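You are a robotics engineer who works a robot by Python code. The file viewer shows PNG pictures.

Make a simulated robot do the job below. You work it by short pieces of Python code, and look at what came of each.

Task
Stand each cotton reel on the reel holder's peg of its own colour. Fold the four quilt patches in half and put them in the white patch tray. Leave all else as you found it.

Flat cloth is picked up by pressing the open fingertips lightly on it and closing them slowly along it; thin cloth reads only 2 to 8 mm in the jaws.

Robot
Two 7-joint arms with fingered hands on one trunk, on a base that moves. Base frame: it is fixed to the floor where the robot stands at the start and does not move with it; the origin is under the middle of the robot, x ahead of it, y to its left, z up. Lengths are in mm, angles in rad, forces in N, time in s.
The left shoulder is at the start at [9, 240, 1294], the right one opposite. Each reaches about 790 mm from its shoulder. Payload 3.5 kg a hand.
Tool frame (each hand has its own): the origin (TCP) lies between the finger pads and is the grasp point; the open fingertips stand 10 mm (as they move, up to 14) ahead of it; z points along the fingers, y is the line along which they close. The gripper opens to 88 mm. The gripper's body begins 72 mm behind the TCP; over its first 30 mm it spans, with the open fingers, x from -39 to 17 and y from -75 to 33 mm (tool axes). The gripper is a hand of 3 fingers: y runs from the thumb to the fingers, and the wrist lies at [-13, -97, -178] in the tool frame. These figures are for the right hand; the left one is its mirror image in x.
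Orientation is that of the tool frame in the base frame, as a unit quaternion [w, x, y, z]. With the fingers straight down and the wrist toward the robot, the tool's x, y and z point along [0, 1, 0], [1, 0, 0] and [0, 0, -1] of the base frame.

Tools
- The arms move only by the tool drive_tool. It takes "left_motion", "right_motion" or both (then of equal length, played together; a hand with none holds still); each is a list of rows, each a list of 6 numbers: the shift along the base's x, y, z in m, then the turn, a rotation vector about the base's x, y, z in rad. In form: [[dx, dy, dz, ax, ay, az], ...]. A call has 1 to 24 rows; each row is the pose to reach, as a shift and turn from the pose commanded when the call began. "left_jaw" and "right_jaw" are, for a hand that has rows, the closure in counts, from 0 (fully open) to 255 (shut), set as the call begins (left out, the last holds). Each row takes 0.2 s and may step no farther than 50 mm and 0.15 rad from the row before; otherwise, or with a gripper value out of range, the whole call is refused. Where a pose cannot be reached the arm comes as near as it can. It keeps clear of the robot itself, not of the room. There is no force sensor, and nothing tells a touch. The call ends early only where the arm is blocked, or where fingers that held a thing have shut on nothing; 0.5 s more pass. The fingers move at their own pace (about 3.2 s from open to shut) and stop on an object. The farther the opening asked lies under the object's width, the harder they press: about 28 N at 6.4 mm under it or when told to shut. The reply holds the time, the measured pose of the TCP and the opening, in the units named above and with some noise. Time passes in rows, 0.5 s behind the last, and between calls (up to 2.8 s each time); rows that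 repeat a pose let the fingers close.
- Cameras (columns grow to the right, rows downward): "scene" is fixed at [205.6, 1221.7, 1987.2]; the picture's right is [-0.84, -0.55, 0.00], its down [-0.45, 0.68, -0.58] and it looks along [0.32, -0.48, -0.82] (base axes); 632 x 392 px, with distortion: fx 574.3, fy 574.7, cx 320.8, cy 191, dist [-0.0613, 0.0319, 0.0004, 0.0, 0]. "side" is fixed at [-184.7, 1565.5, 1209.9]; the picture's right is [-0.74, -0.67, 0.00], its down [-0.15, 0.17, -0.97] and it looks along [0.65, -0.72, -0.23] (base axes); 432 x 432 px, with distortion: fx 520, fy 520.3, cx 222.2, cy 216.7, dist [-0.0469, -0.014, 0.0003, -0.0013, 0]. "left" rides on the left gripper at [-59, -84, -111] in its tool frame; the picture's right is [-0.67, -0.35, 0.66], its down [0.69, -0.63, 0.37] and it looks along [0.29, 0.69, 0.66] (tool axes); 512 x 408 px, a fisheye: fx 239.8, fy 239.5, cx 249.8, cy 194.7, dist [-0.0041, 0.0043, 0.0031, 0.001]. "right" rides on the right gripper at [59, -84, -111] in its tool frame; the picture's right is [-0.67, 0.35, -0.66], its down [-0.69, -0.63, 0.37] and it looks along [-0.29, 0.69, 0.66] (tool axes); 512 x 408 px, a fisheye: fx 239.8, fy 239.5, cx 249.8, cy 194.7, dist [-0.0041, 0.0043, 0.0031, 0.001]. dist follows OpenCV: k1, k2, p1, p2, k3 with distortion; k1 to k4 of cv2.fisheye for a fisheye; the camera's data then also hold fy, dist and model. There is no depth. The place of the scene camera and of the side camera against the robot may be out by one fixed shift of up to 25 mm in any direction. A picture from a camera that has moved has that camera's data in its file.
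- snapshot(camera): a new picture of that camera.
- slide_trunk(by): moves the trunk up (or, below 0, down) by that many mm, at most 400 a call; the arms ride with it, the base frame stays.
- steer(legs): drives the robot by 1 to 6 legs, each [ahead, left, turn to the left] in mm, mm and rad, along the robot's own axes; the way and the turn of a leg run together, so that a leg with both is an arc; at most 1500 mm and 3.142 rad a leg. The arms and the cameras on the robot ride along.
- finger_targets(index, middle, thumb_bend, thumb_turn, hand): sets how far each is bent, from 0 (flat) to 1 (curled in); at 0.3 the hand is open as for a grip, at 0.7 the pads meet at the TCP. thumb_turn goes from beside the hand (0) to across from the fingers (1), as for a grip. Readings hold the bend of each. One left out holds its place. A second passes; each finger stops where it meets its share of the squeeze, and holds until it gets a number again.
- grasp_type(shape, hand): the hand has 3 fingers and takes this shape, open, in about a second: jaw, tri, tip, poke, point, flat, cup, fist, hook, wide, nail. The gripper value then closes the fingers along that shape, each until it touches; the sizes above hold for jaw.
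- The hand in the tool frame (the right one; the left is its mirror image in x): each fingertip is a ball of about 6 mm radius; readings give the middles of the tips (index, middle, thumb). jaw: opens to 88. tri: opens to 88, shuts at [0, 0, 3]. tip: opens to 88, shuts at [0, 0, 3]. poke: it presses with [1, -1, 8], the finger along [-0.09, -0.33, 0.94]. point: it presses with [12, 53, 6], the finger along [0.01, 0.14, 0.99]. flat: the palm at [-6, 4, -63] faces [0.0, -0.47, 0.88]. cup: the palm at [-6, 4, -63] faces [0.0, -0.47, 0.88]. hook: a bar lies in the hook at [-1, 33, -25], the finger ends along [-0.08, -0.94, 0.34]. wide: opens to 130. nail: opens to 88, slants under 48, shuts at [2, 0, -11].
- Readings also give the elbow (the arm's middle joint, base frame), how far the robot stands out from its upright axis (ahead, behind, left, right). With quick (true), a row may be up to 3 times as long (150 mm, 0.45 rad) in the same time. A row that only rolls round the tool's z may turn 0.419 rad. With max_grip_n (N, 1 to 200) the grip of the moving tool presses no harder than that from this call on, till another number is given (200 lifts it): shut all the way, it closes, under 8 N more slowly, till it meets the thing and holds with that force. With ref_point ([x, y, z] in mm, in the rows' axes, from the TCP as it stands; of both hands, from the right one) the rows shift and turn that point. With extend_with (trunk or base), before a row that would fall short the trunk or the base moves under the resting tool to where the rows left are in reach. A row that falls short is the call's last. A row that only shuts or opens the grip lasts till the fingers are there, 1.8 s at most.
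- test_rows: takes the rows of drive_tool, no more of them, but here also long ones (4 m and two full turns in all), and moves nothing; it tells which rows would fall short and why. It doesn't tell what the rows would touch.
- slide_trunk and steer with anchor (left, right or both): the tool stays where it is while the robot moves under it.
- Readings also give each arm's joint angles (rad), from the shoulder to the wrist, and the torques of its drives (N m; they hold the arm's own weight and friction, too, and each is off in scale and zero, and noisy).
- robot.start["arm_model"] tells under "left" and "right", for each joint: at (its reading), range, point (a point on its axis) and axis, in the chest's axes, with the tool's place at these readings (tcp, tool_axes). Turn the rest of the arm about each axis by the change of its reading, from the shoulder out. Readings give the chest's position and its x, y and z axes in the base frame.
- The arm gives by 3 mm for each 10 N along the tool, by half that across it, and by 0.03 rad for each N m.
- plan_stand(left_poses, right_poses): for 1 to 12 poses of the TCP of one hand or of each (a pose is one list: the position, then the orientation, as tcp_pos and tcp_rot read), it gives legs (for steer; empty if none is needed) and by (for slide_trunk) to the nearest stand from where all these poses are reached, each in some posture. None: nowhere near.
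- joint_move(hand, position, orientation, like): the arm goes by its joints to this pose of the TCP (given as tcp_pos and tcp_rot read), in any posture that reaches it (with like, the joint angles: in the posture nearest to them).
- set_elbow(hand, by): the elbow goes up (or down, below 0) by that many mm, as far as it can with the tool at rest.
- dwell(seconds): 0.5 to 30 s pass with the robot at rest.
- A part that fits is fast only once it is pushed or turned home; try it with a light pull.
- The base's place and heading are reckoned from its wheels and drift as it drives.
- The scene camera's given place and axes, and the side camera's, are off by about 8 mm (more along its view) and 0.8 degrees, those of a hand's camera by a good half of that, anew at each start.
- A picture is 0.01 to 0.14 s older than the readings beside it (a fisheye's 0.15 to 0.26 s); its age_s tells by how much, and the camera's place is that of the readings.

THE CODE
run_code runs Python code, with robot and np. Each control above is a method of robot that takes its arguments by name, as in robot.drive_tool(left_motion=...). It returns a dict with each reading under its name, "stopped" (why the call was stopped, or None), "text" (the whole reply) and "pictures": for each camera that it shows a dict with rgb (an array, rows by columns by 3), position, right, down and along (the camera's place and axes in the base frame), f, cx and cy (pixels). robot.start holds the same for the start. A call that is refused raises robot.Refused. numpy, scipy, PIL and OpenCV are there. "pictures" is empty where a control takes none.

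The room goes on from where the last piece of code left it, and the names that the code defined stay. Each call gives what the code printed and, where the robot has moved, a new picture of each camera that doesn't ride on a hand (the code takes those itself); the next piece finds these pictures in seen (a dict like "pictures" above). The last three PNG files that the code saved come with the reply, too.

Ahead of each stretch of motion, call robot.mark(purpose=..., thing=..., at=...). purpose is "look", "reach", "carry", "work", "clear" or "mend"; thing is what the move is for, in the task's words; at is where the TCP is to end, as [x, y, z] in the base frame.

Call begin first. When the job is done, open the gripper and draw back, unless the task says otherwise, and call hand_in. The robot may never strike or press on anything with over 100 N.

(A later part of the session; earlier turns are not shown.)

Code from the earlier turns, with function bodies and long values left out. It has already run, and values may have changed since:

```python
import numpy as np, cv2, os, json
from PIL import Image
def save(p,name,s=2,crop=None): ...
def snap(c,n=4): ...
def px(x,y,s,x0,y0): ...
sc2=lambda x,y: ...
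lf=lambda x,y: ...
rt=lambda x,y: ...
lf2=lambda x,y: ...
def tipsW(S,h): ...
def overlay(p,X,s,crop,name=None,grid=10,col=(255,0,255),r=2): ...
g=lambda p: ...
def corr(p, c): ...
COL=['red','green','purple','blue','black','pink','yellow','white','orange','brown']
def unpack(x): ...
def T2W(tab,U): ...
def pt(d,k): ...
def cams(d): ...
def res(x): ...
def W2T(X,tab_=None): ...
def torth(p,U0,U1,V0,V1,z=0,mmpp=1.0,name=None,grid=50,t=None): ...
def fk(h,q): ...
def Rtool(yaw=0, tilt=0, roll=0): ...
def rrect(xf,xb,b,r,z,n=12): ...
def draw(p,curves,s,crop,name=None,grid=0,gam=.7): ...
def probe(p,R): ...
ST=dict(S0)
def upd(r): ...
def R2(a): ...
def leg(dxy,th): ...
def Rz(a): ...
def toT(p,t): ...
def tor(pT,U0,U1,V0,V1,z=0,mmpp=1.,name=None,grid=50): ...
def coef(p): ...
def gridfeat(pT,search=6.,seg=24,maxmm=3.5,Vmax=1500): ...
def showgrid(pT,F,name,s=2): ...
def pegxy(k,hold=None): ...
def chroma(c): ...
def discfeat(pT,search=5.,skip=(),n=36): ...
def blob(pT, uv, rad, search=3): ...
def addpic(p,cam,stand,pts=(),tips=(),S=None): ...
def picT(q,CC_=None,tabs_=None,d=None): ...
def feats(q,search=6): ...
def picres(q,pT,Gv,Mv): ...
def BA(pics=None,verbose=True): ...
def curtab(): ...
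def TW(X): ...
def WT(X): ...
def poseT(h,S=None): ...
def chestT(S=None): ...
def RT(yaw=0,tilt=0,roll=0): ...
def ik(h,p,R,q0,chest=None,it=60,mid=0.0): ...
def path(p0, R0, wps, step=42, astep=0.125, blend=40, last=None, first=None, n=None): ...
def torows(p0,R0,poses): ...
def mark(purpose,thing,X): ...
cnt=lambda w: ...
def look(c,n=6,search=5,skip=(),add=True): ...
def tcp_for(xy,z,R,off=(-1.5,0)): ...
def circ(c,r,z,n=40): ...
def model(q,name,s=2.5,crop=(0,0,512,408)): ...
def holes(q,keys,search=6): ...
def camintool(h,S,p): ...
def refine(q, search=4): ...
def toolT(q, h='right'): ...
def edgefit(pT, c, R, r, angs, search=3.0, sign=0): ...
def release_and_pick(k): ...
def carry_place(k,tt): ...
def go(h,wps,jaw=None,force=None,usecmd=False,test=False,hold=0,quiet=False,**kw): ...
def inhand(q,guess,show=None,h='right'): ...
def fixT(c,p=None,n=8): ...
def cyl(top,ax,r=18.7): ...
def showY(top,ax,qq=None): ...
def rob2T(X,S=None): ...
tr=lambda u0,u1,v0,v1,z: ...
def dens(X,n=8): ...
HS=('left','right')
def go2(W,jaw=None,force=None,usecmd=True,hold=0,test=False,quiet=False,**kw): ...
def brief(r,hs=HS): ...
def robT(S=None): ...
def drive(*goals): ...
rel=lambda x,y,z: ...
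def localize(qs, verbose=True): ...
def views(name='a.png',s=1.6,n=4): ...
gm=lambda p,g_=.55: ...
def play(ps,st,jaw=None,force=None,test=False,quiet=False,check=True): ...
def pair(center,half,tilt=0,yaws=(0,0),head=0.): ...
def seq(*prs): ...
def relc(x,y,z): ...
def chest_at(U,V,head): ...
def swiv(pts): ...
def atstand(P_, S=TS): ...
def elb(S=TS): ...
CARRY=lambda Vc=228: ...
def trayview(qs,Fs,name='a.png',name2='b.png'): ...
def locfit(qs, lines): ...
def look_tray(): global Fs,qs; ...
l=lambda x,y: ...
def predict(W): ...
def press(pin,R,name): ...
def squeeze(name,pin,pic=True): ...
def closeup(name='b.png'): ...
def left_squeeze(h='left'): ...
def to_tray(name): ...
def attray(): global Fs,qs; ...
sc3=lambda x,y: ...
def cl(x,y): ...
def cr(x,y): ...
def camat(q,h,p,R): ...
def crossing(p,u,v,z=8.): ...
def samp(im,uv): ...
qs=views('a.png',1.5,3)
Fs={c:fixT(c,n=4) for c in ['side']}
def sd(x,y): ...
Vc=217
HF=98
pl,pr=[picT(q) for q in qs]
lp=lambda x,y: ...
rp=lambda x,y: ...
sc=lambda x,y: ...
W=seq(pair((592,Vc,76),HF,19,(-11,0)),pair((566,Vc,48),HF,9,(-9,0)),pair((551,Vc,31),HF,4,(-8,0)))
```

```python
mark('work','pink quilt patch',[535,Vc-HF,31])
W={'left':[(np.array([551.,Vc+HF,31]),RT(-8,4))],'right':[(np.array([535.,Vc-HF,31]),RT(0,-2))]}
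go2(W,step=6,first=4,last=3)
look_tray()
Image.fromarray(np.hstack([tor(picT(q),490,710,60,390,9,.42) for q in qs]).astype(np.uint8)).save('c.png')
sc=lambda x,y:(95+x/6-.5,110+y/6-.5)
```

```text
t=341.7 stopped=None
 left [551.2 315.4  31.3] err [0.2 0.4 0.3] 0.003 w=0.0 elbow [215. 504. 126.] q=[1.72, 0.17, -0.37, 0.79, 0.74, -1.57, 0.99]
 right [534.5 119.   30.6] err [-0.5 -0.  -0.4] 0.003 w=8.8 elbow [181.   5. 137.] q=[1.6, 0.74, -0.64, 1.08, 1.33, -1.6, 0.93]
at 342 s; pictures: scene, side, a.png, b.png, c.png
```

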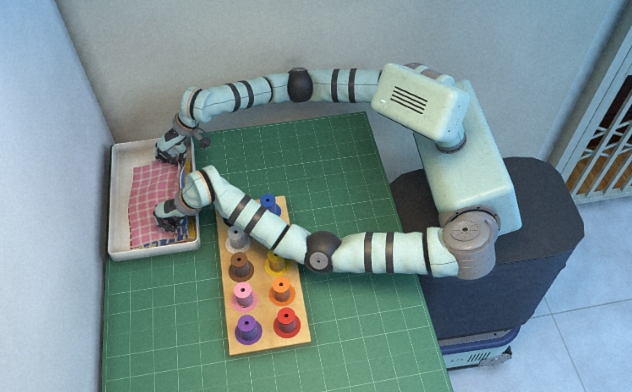

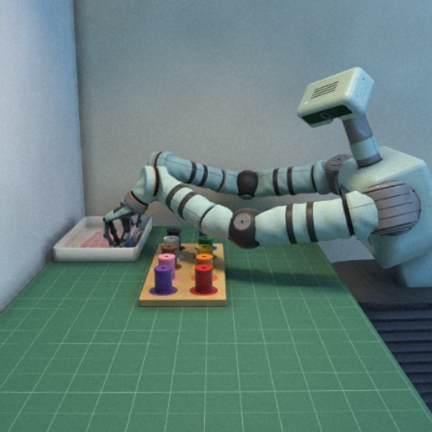

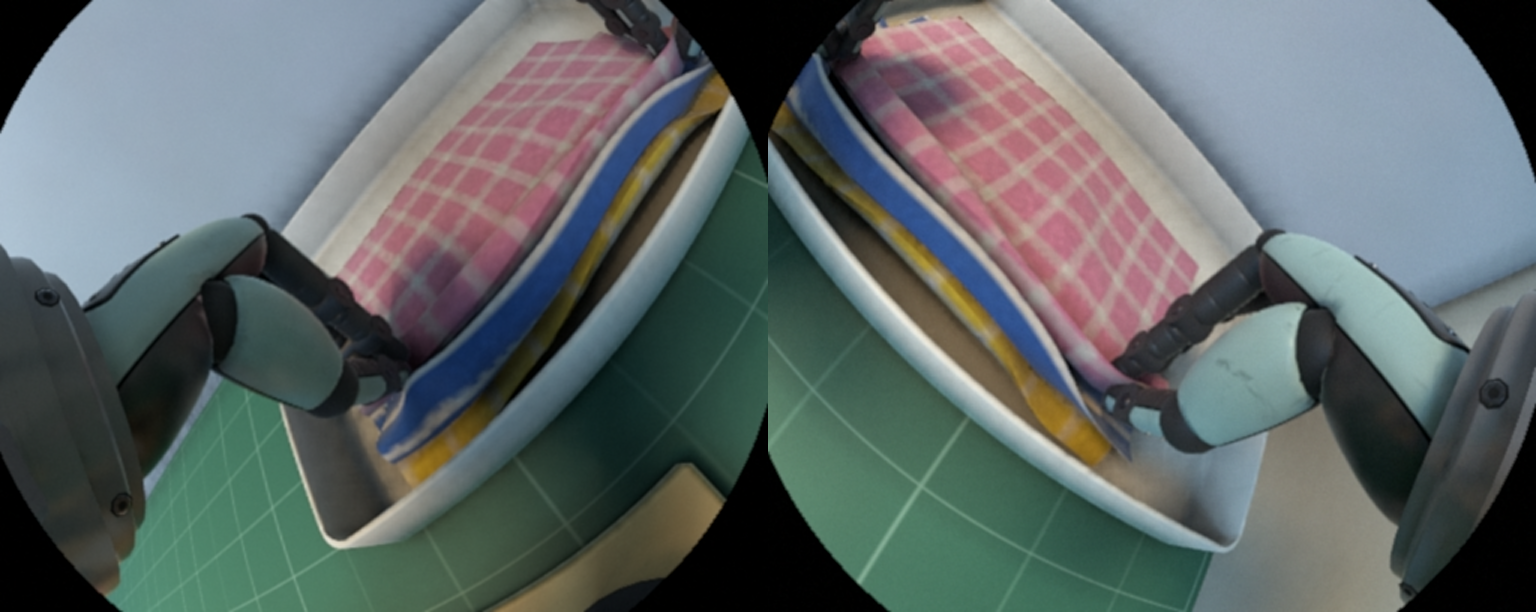

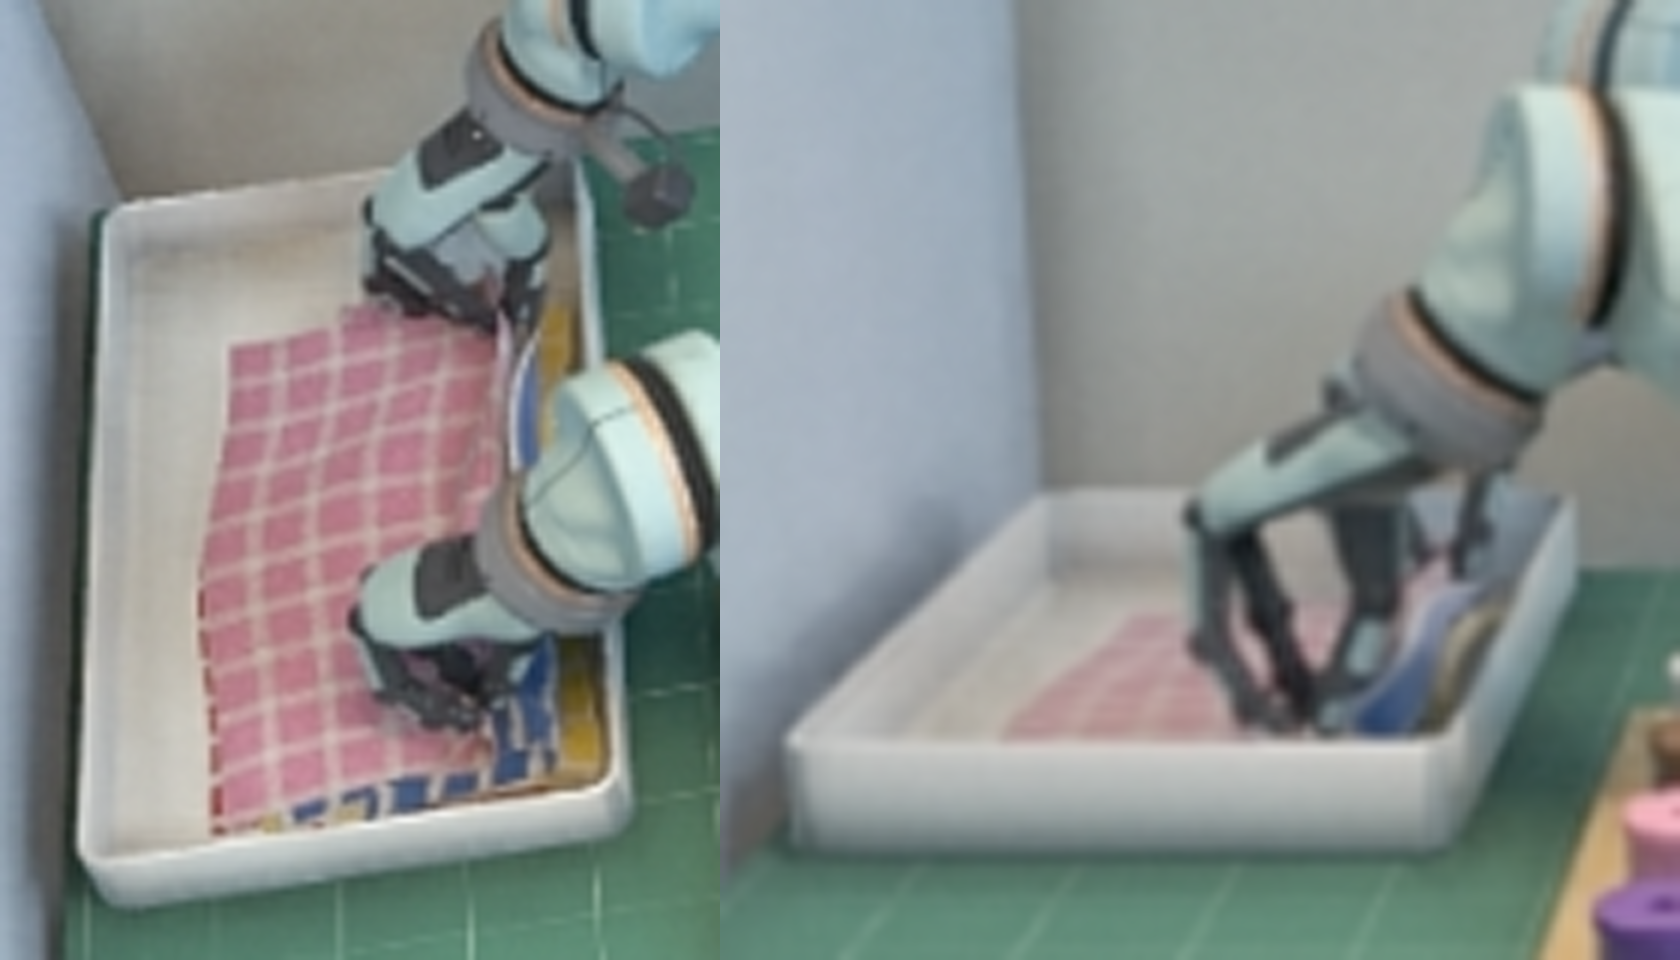

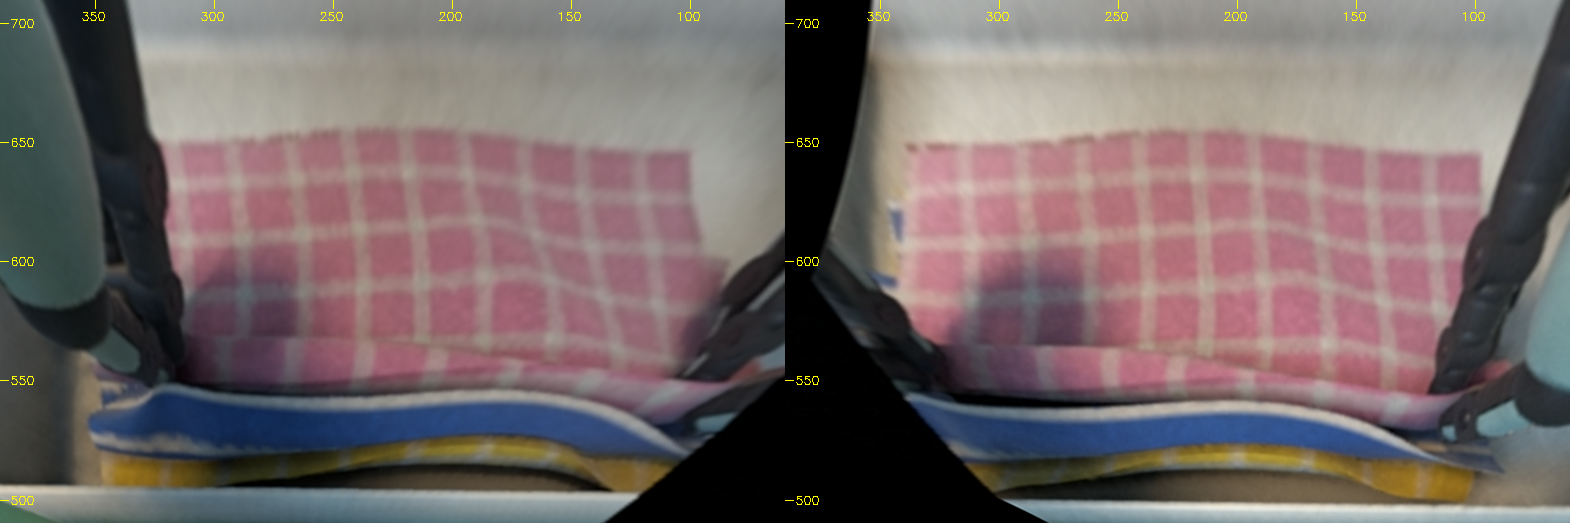

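```python
mark('clear','pink quilt patch',[600,95,75])
W={'left':[(np.array([558.,Vc+HF,33]),RT(-8,4))],'right':[(np.array([541.,Vc-HF,33]),RT(0,-2))]}
go2(W,jaw=cnt(28),step=1.8,first=1.6,last=1.6)
W={'left':[(np.array([558.,Vc+HF,75]),RT(-8,4)),(np.array([560.,Vc+HF,125]),RT(-8,8))],'right':[(np.array([543.,Vc-HF,76]),RT(0,0)),(np.array([600.,95,80]),RT(0,21))]}
predict(W)
go2(W,step=20,first=6,last=8,blend=18)
look_tray()
Image.fromarray(np.hstack([tor(picT(q),480,710,20,390,6,.47) for q in qs]).astype(np.uint8)).save('c.png')
```

```text
t=342.9 stopped=None
 left [558.8 315.2  33.3] err [0.8 0.2 0.3] 0.004 w=26.2 elbow [216. 499. 138.] q=[1.76, 0.17, -0.37, 0.71, 0.73, -1.51, 0.95]
 right [540.7 119.1  32.6] err [-0.3  0.1 -0.4] 0.003 w=26.9 elbow [183.  12. 141.] q=[1.62, 0.73, -0.64, 1.03, 1.32, -1.58, 0.9]
left elbow [226. 496. 175.] err 0.0 margin 0.6
right elbow [183.  -4. 135.] err 0.0 margin 1.01
t=345.5 stopped=None
 left [560.3 315.8 124.6] err [ 0.3  0.8 -0.4] 0.004 w=26.5 elbow [221. 500. 181.] q=[1.89, 0.21, -0.36, 0.74, 0.81, -1.62, 0.98]
 right [599.6  94.9  79.8] err [-0.4 -0.1 -0.2] 0.002 w=27.2 elbow [177.  -3. 138.] q=[1.59, 0.77, -0.62, 1.05, 1.0, -1.13, 0.78]
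at 346 s; pictures: scene, side, a.png, b.png, c.png
```

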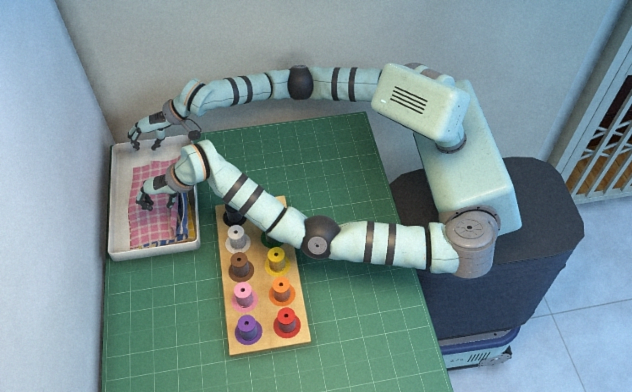

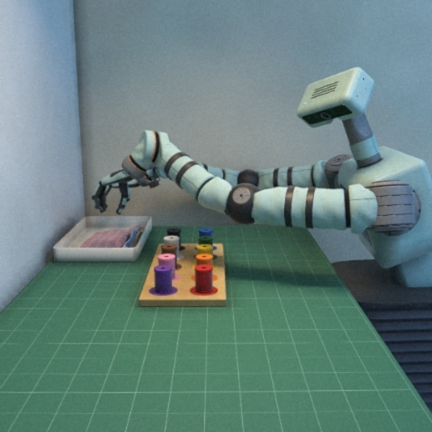

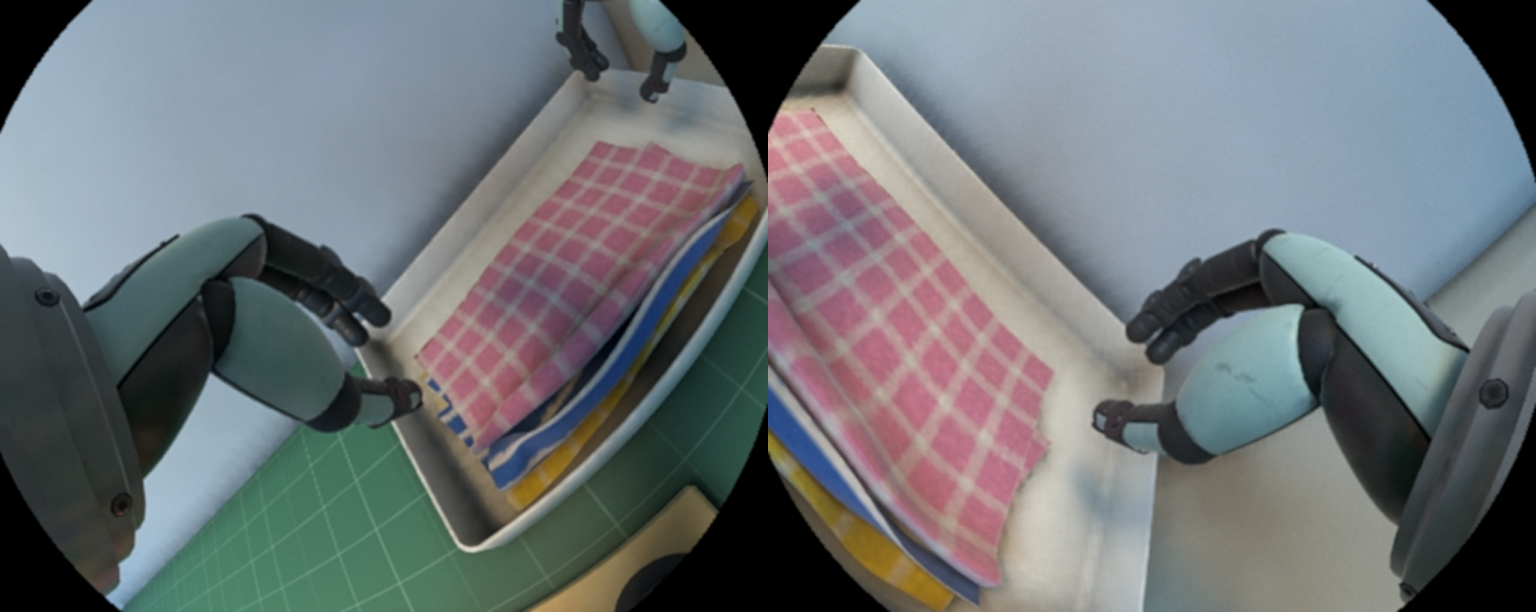

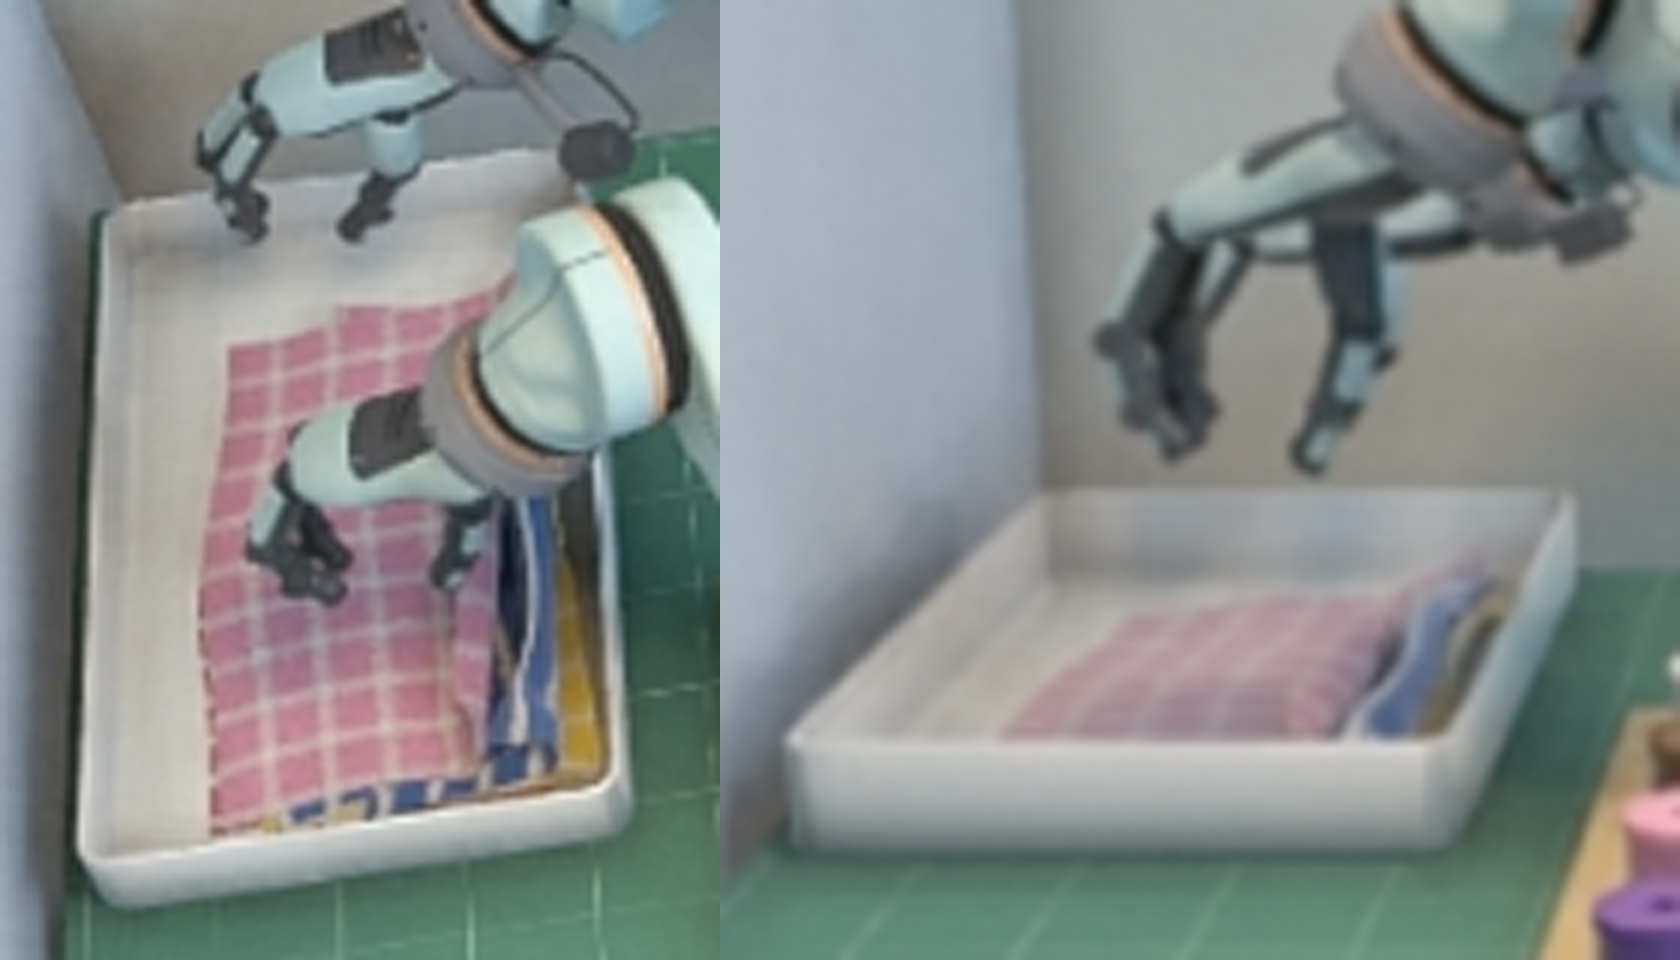

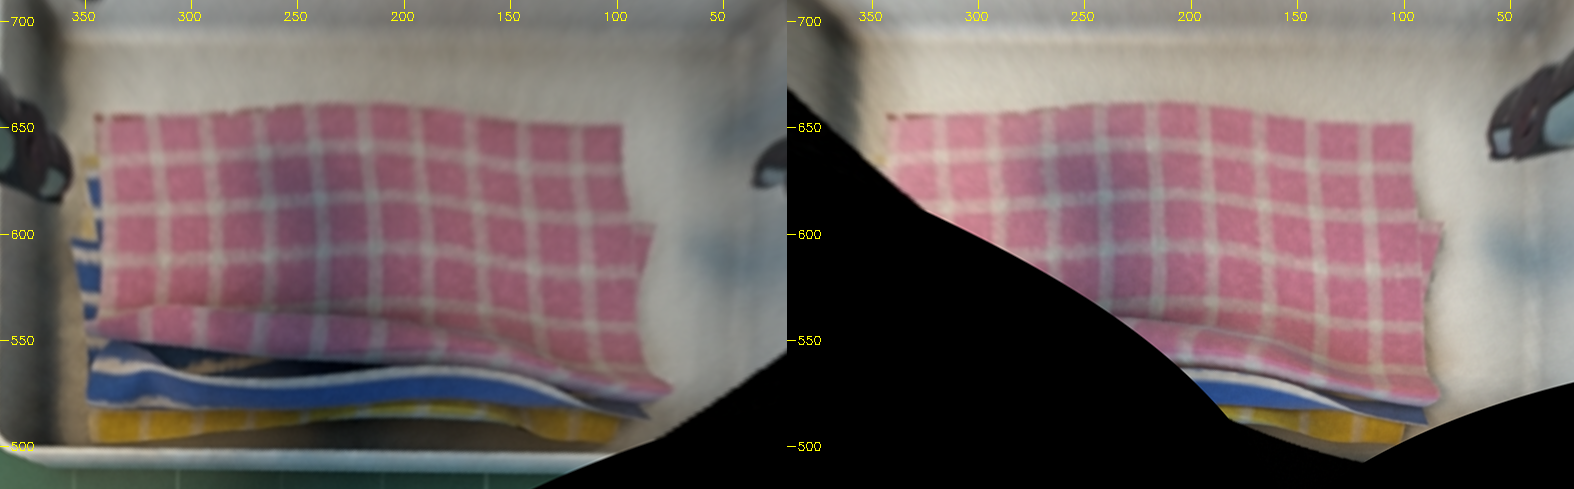

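```python
qs=[look(h,n=8,skip=COL,add=False) for h in HS]; pl,pr=[picT(q) for q in qs]
lp=lambda x,y:(x/1.5-.5,y/1.5-.5); rp=lambda x,y:((x-768)/1.5-.5,y/1.5-.5)
print('lower',tri([(pl,lp(651,141)),(pr,rp(1053,446))])); print('upper',tri([(pl,lp(598,141)),(pr,rp(1054,372))]))
Image.fromarray(np.hstack([tor(p,555,665,60,125,4,.14,grid=10) for p in (pl,pr)]).astype(np.uint8)).save('c.png')
tt=np.array(ST['right_fingertips'][2]); print(ST['right_fingertips'])
def thumb(U,V,z,t): R=RT(0,t); return (np.array([U,V,z])-R@tt,R)
Wt=[thumb(597,86,30,20),thumb(597,86,9,20),thumb(625,88,9,20)]
print([w[0].round(1) for w in Wt]); predict({'left':[poseT('left')],'right':Wt}); go('right',Wt,usecmd=True,test=True);
```

```text
lower (array([607.6,  78.2,   1.9]), [[-0.1, -0.1], [-0.1, 0.1]])
upper (array([654. ,  95.9,   3.6]), [[-0.2, -0.2], [-0.3, 0.2]])
[[5.3, 19.8, 2.4], [-8.7, 18.8, 2.6], [0.1, -21.0, 3.2]]
[array([615.6,  85.9,  40.2]), array([615.6,  85.9,  19.2]), array([643.6,  87.9,  19.2])]
left elbow [227. 498. 177.] err 0.0 margin 0.62
right elbow [205.  61. 146.] err 0.0 margin 0.45
5 every row is in reach
right fingertips at the last pose, as now bent (base frame): [[1148.0, 565.0, 804.0], [1156.0, 553.0, 803.0], [1120.0, 538.0, 790.0]]
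at 346 s; pictures: scene, side, c.png
```

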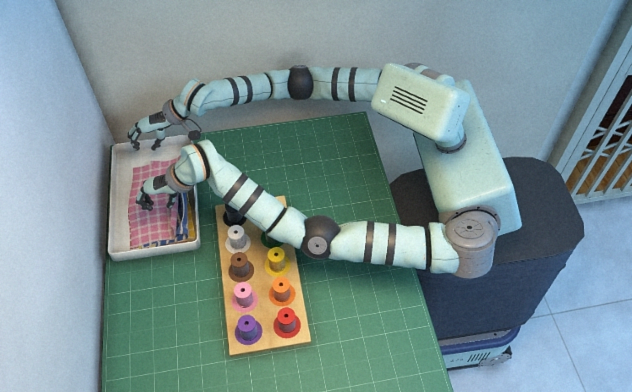

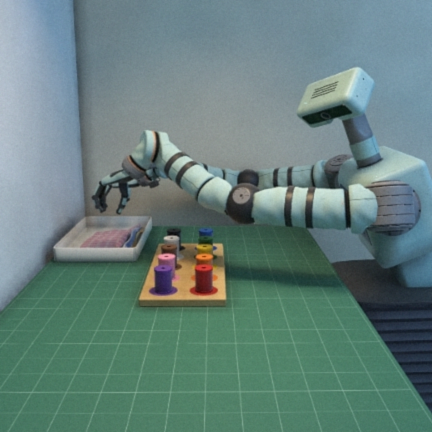

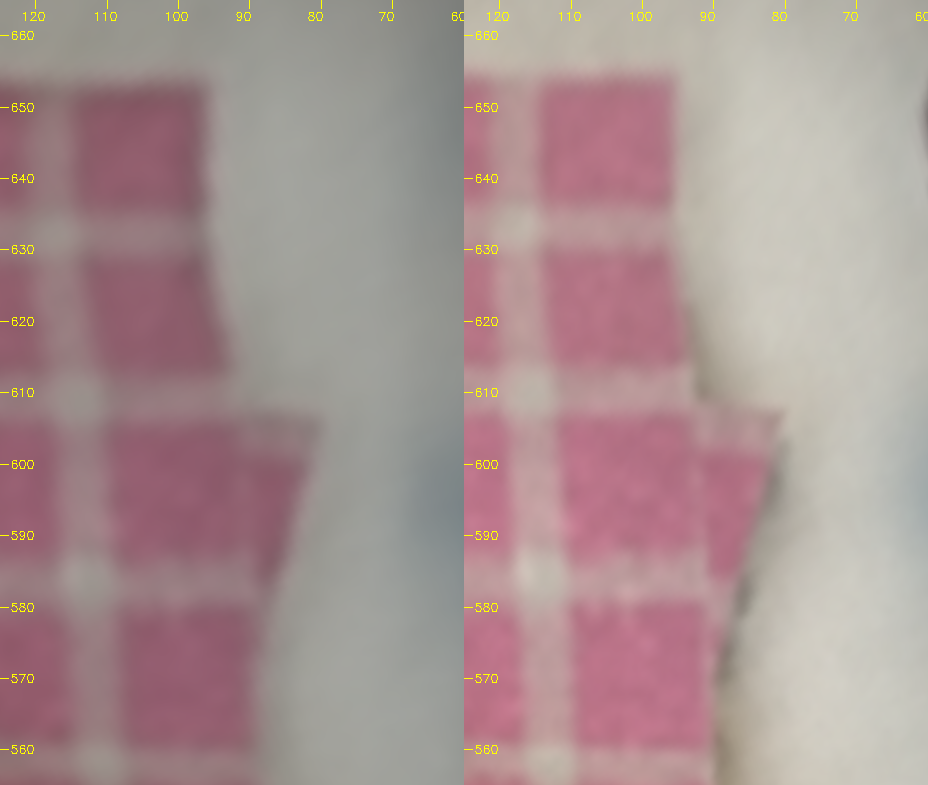

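```python
mark('reach','pink quilt patch (lower corner)',thumb(601,85,9,20)[0])
go('right',[thumb(601,85,32,20),thumb(601,85,9,20)],usecmd=True,step=18,first=8,last=2,blend=10)
print(WT(tipsW(ST,'right')).round(1),ST['right_joint torques'])
qs=[look(h,n=5,skip=COL,add=False) for h in HS]
Image.fromarray(np.hstack([save(gm(qs[0]['p'],.8),None,7,(380,50,500,170)),save(gm(qs[1]['p'],.8),None,5.25,(150,190,310,350))])).save('a.png')
```

```text
t=347.4 stopped=None
 right [619.7  85.1  20.9] err [0.  0.2 1.7] 0.006 w=27.2 elbow [182.  17. 123.] q=[1.57, 0.69, -0.64, 0.84, 0.94, -0.92, 0.64]
[[639.1  90.4  25.5]
 [638.2  76.4  24.9]
 [601.5  84.3  11.5]] [14.53, 4.52, 3.06, 2.2, 0.09, 0.09, -0.01]
at 347 s; pictures: scene, side, a.png
```

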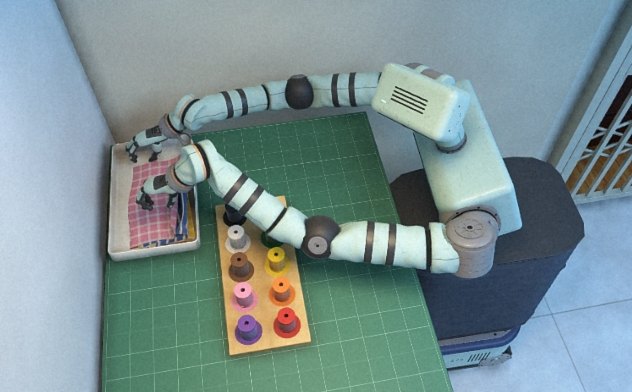

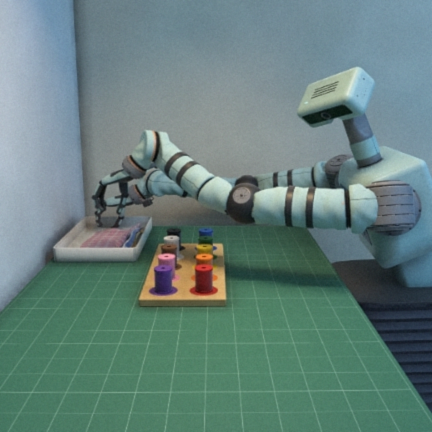

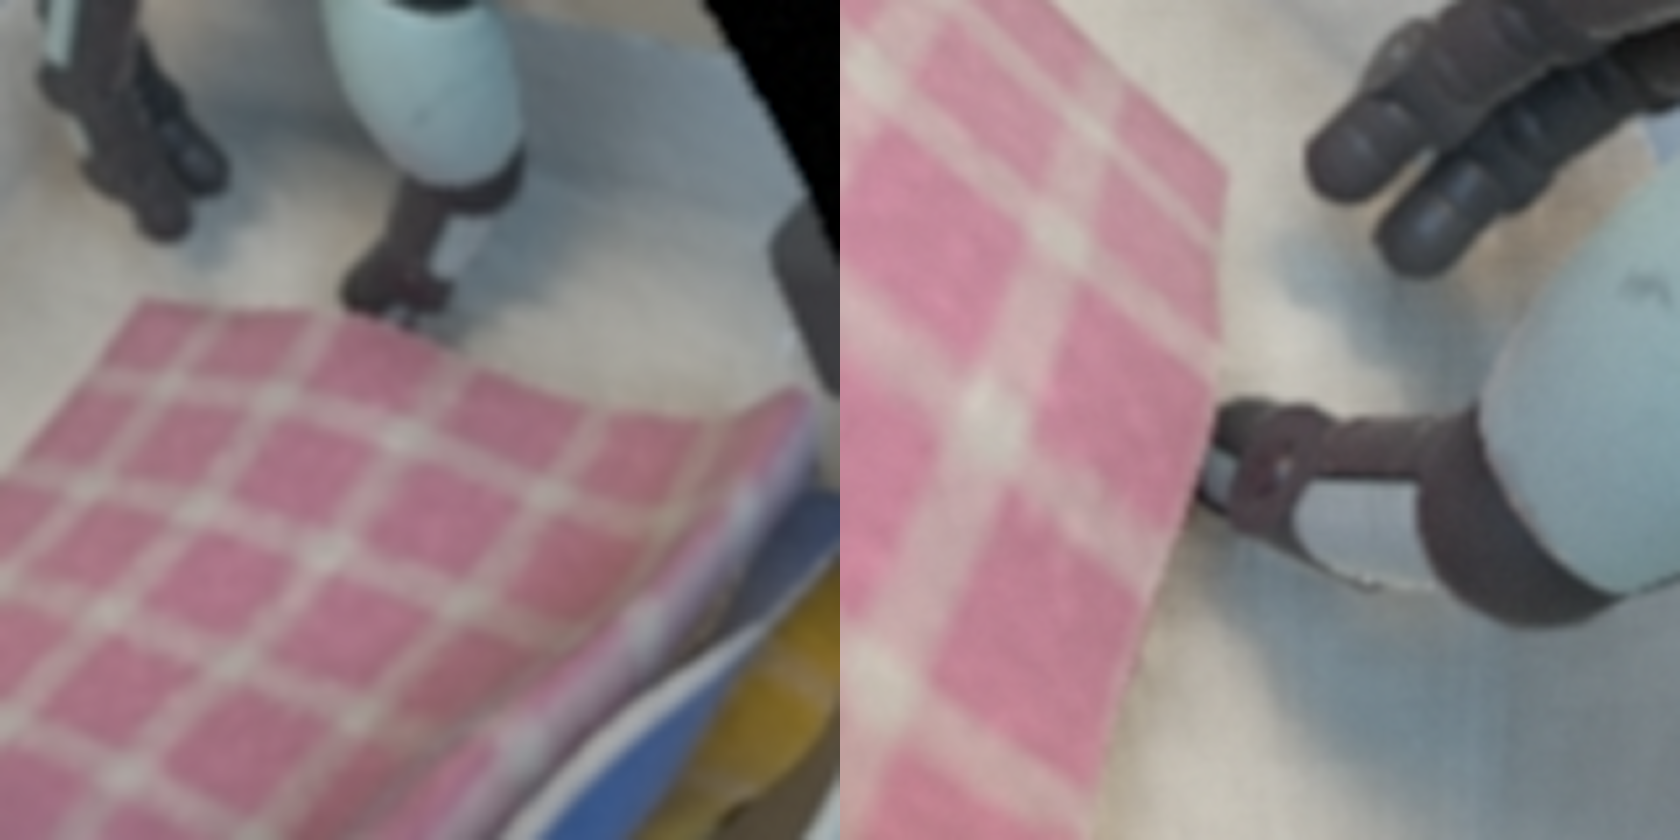

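```python
F0=fixT('scene',n=8)
mark('work','pink quilt patch (even the corners)',thumb(628,87,9.5,20)[0])
go('right',[thumb(628,87,9.5,20)],usecmd=True,step=6,first=3,last=3)
qs=[look(h,n=5,skip=COL,add=False) for h in HS]; F1=fixT('scene',n=8)
Image.fromarray(np.hstack([save(gm(qs[0]['p'],.8),None,7,(380,50,500,170)),save(gm(qs[1]['p'],.8),None,5.25,(150,190,310,350))])).save('a.png')
Image.fromarray(np.hstack([save(gm(F_,.9),None,14,(122,140,182,185)) for F_ in (F0,F1)])).save('b.png')
```

```text
t=349.0 stopped=None
 right [648.6  87.2  21.1] err [2.  0.3 1.4] 0.005 w=28.2 elbow [205.  84. 165.] q=[1.77, 0.51, -0.62, 0.31, 1.05, -0.72, 0.26]
at 349 s; pictures: scene, side, a.png, b.png
```

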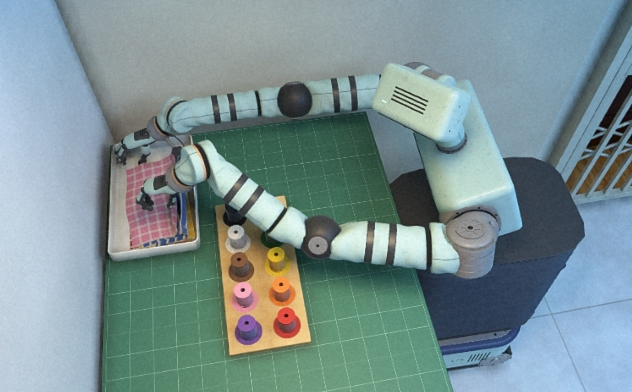

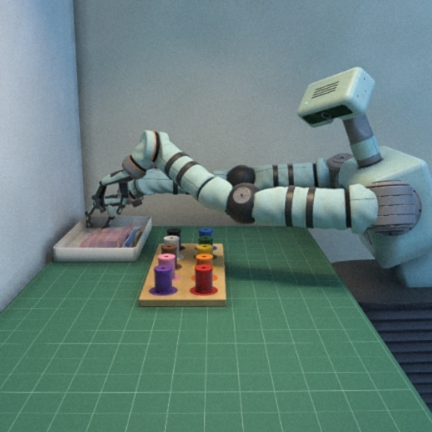

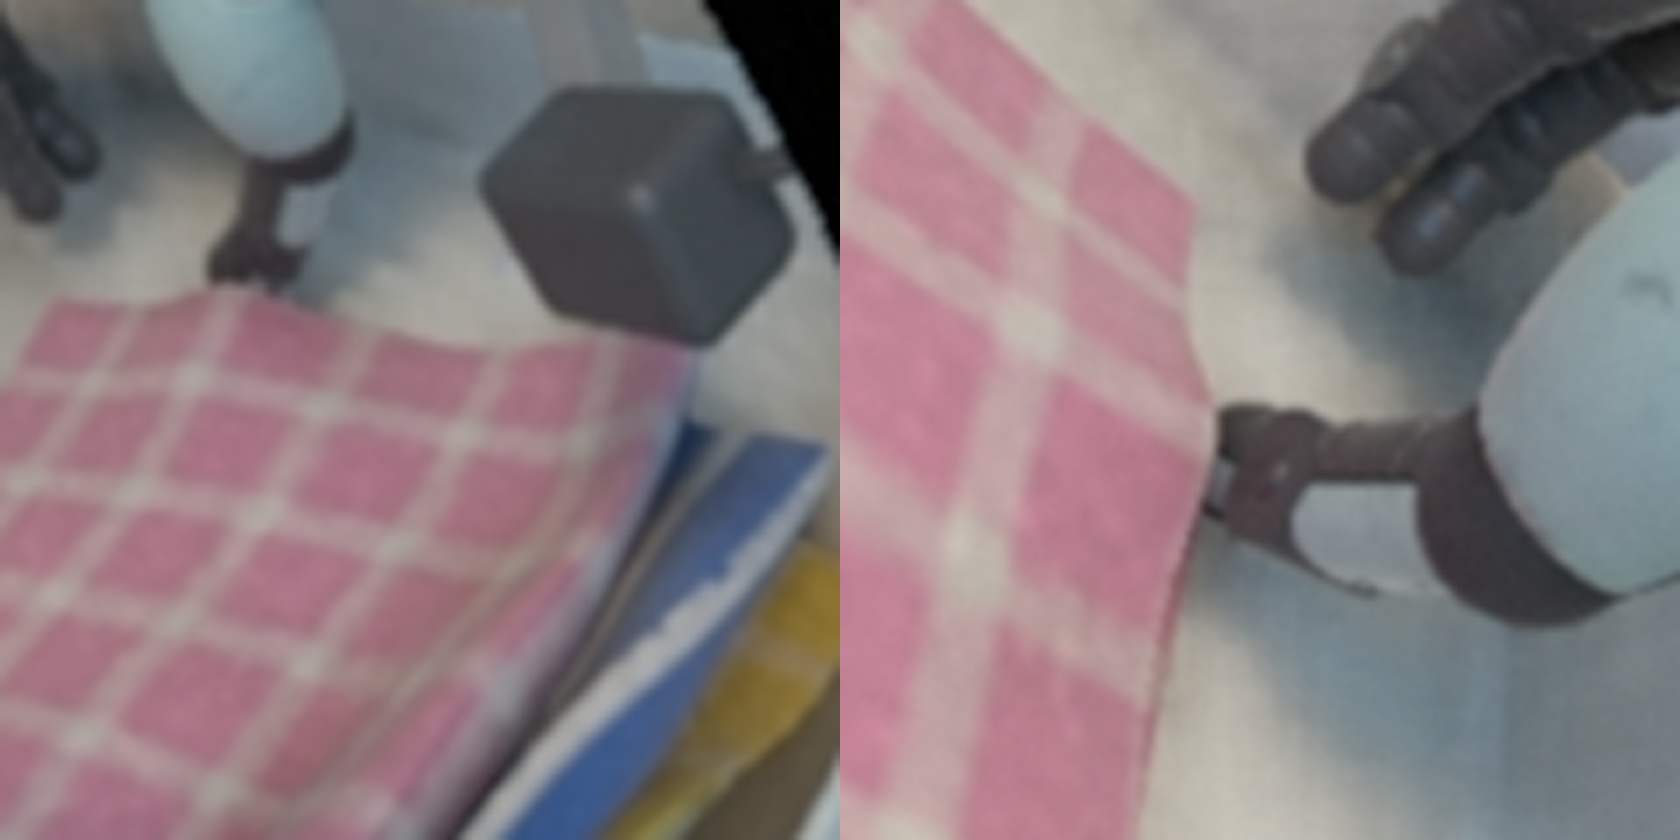

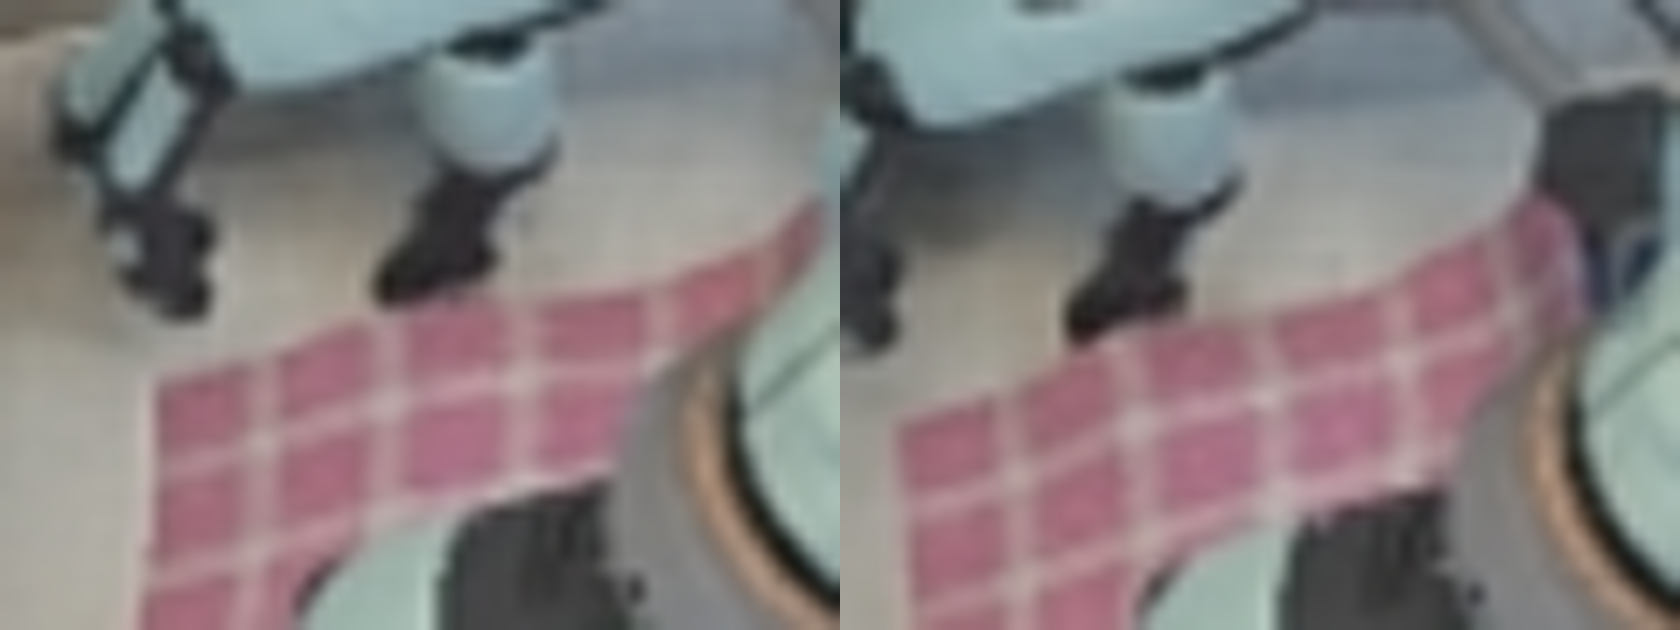

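```python
mark('clear','pink quilt patch',[600,95,80])
go('right',[thumb(627,83,24,20),(np.array([612.,92,80]),RT(0,21))],usecmd=True,step=18,first=4,last=8,blend=10)
look_tray()
pl,pr=[picT(q) for q in qs]
Image.fromarray(np.hstack([tor(p,480,710,20,390,5,.47) for p in (pl,pr)]).astype(np.uint8)).save('c.png')
```

```text
t=350.8 stopped=None
 right [612.3  91.8  80.2] err [ 0.3 -0.2  0.2] 0.003 w=27.5 elbow [183.   6. 147.] q=[1.64, 0.76, -0.66, 0.95, 1.01, -1.06, 0.74]
at 351 s; pictures: scene, side, a.png, b.png, c.png
```

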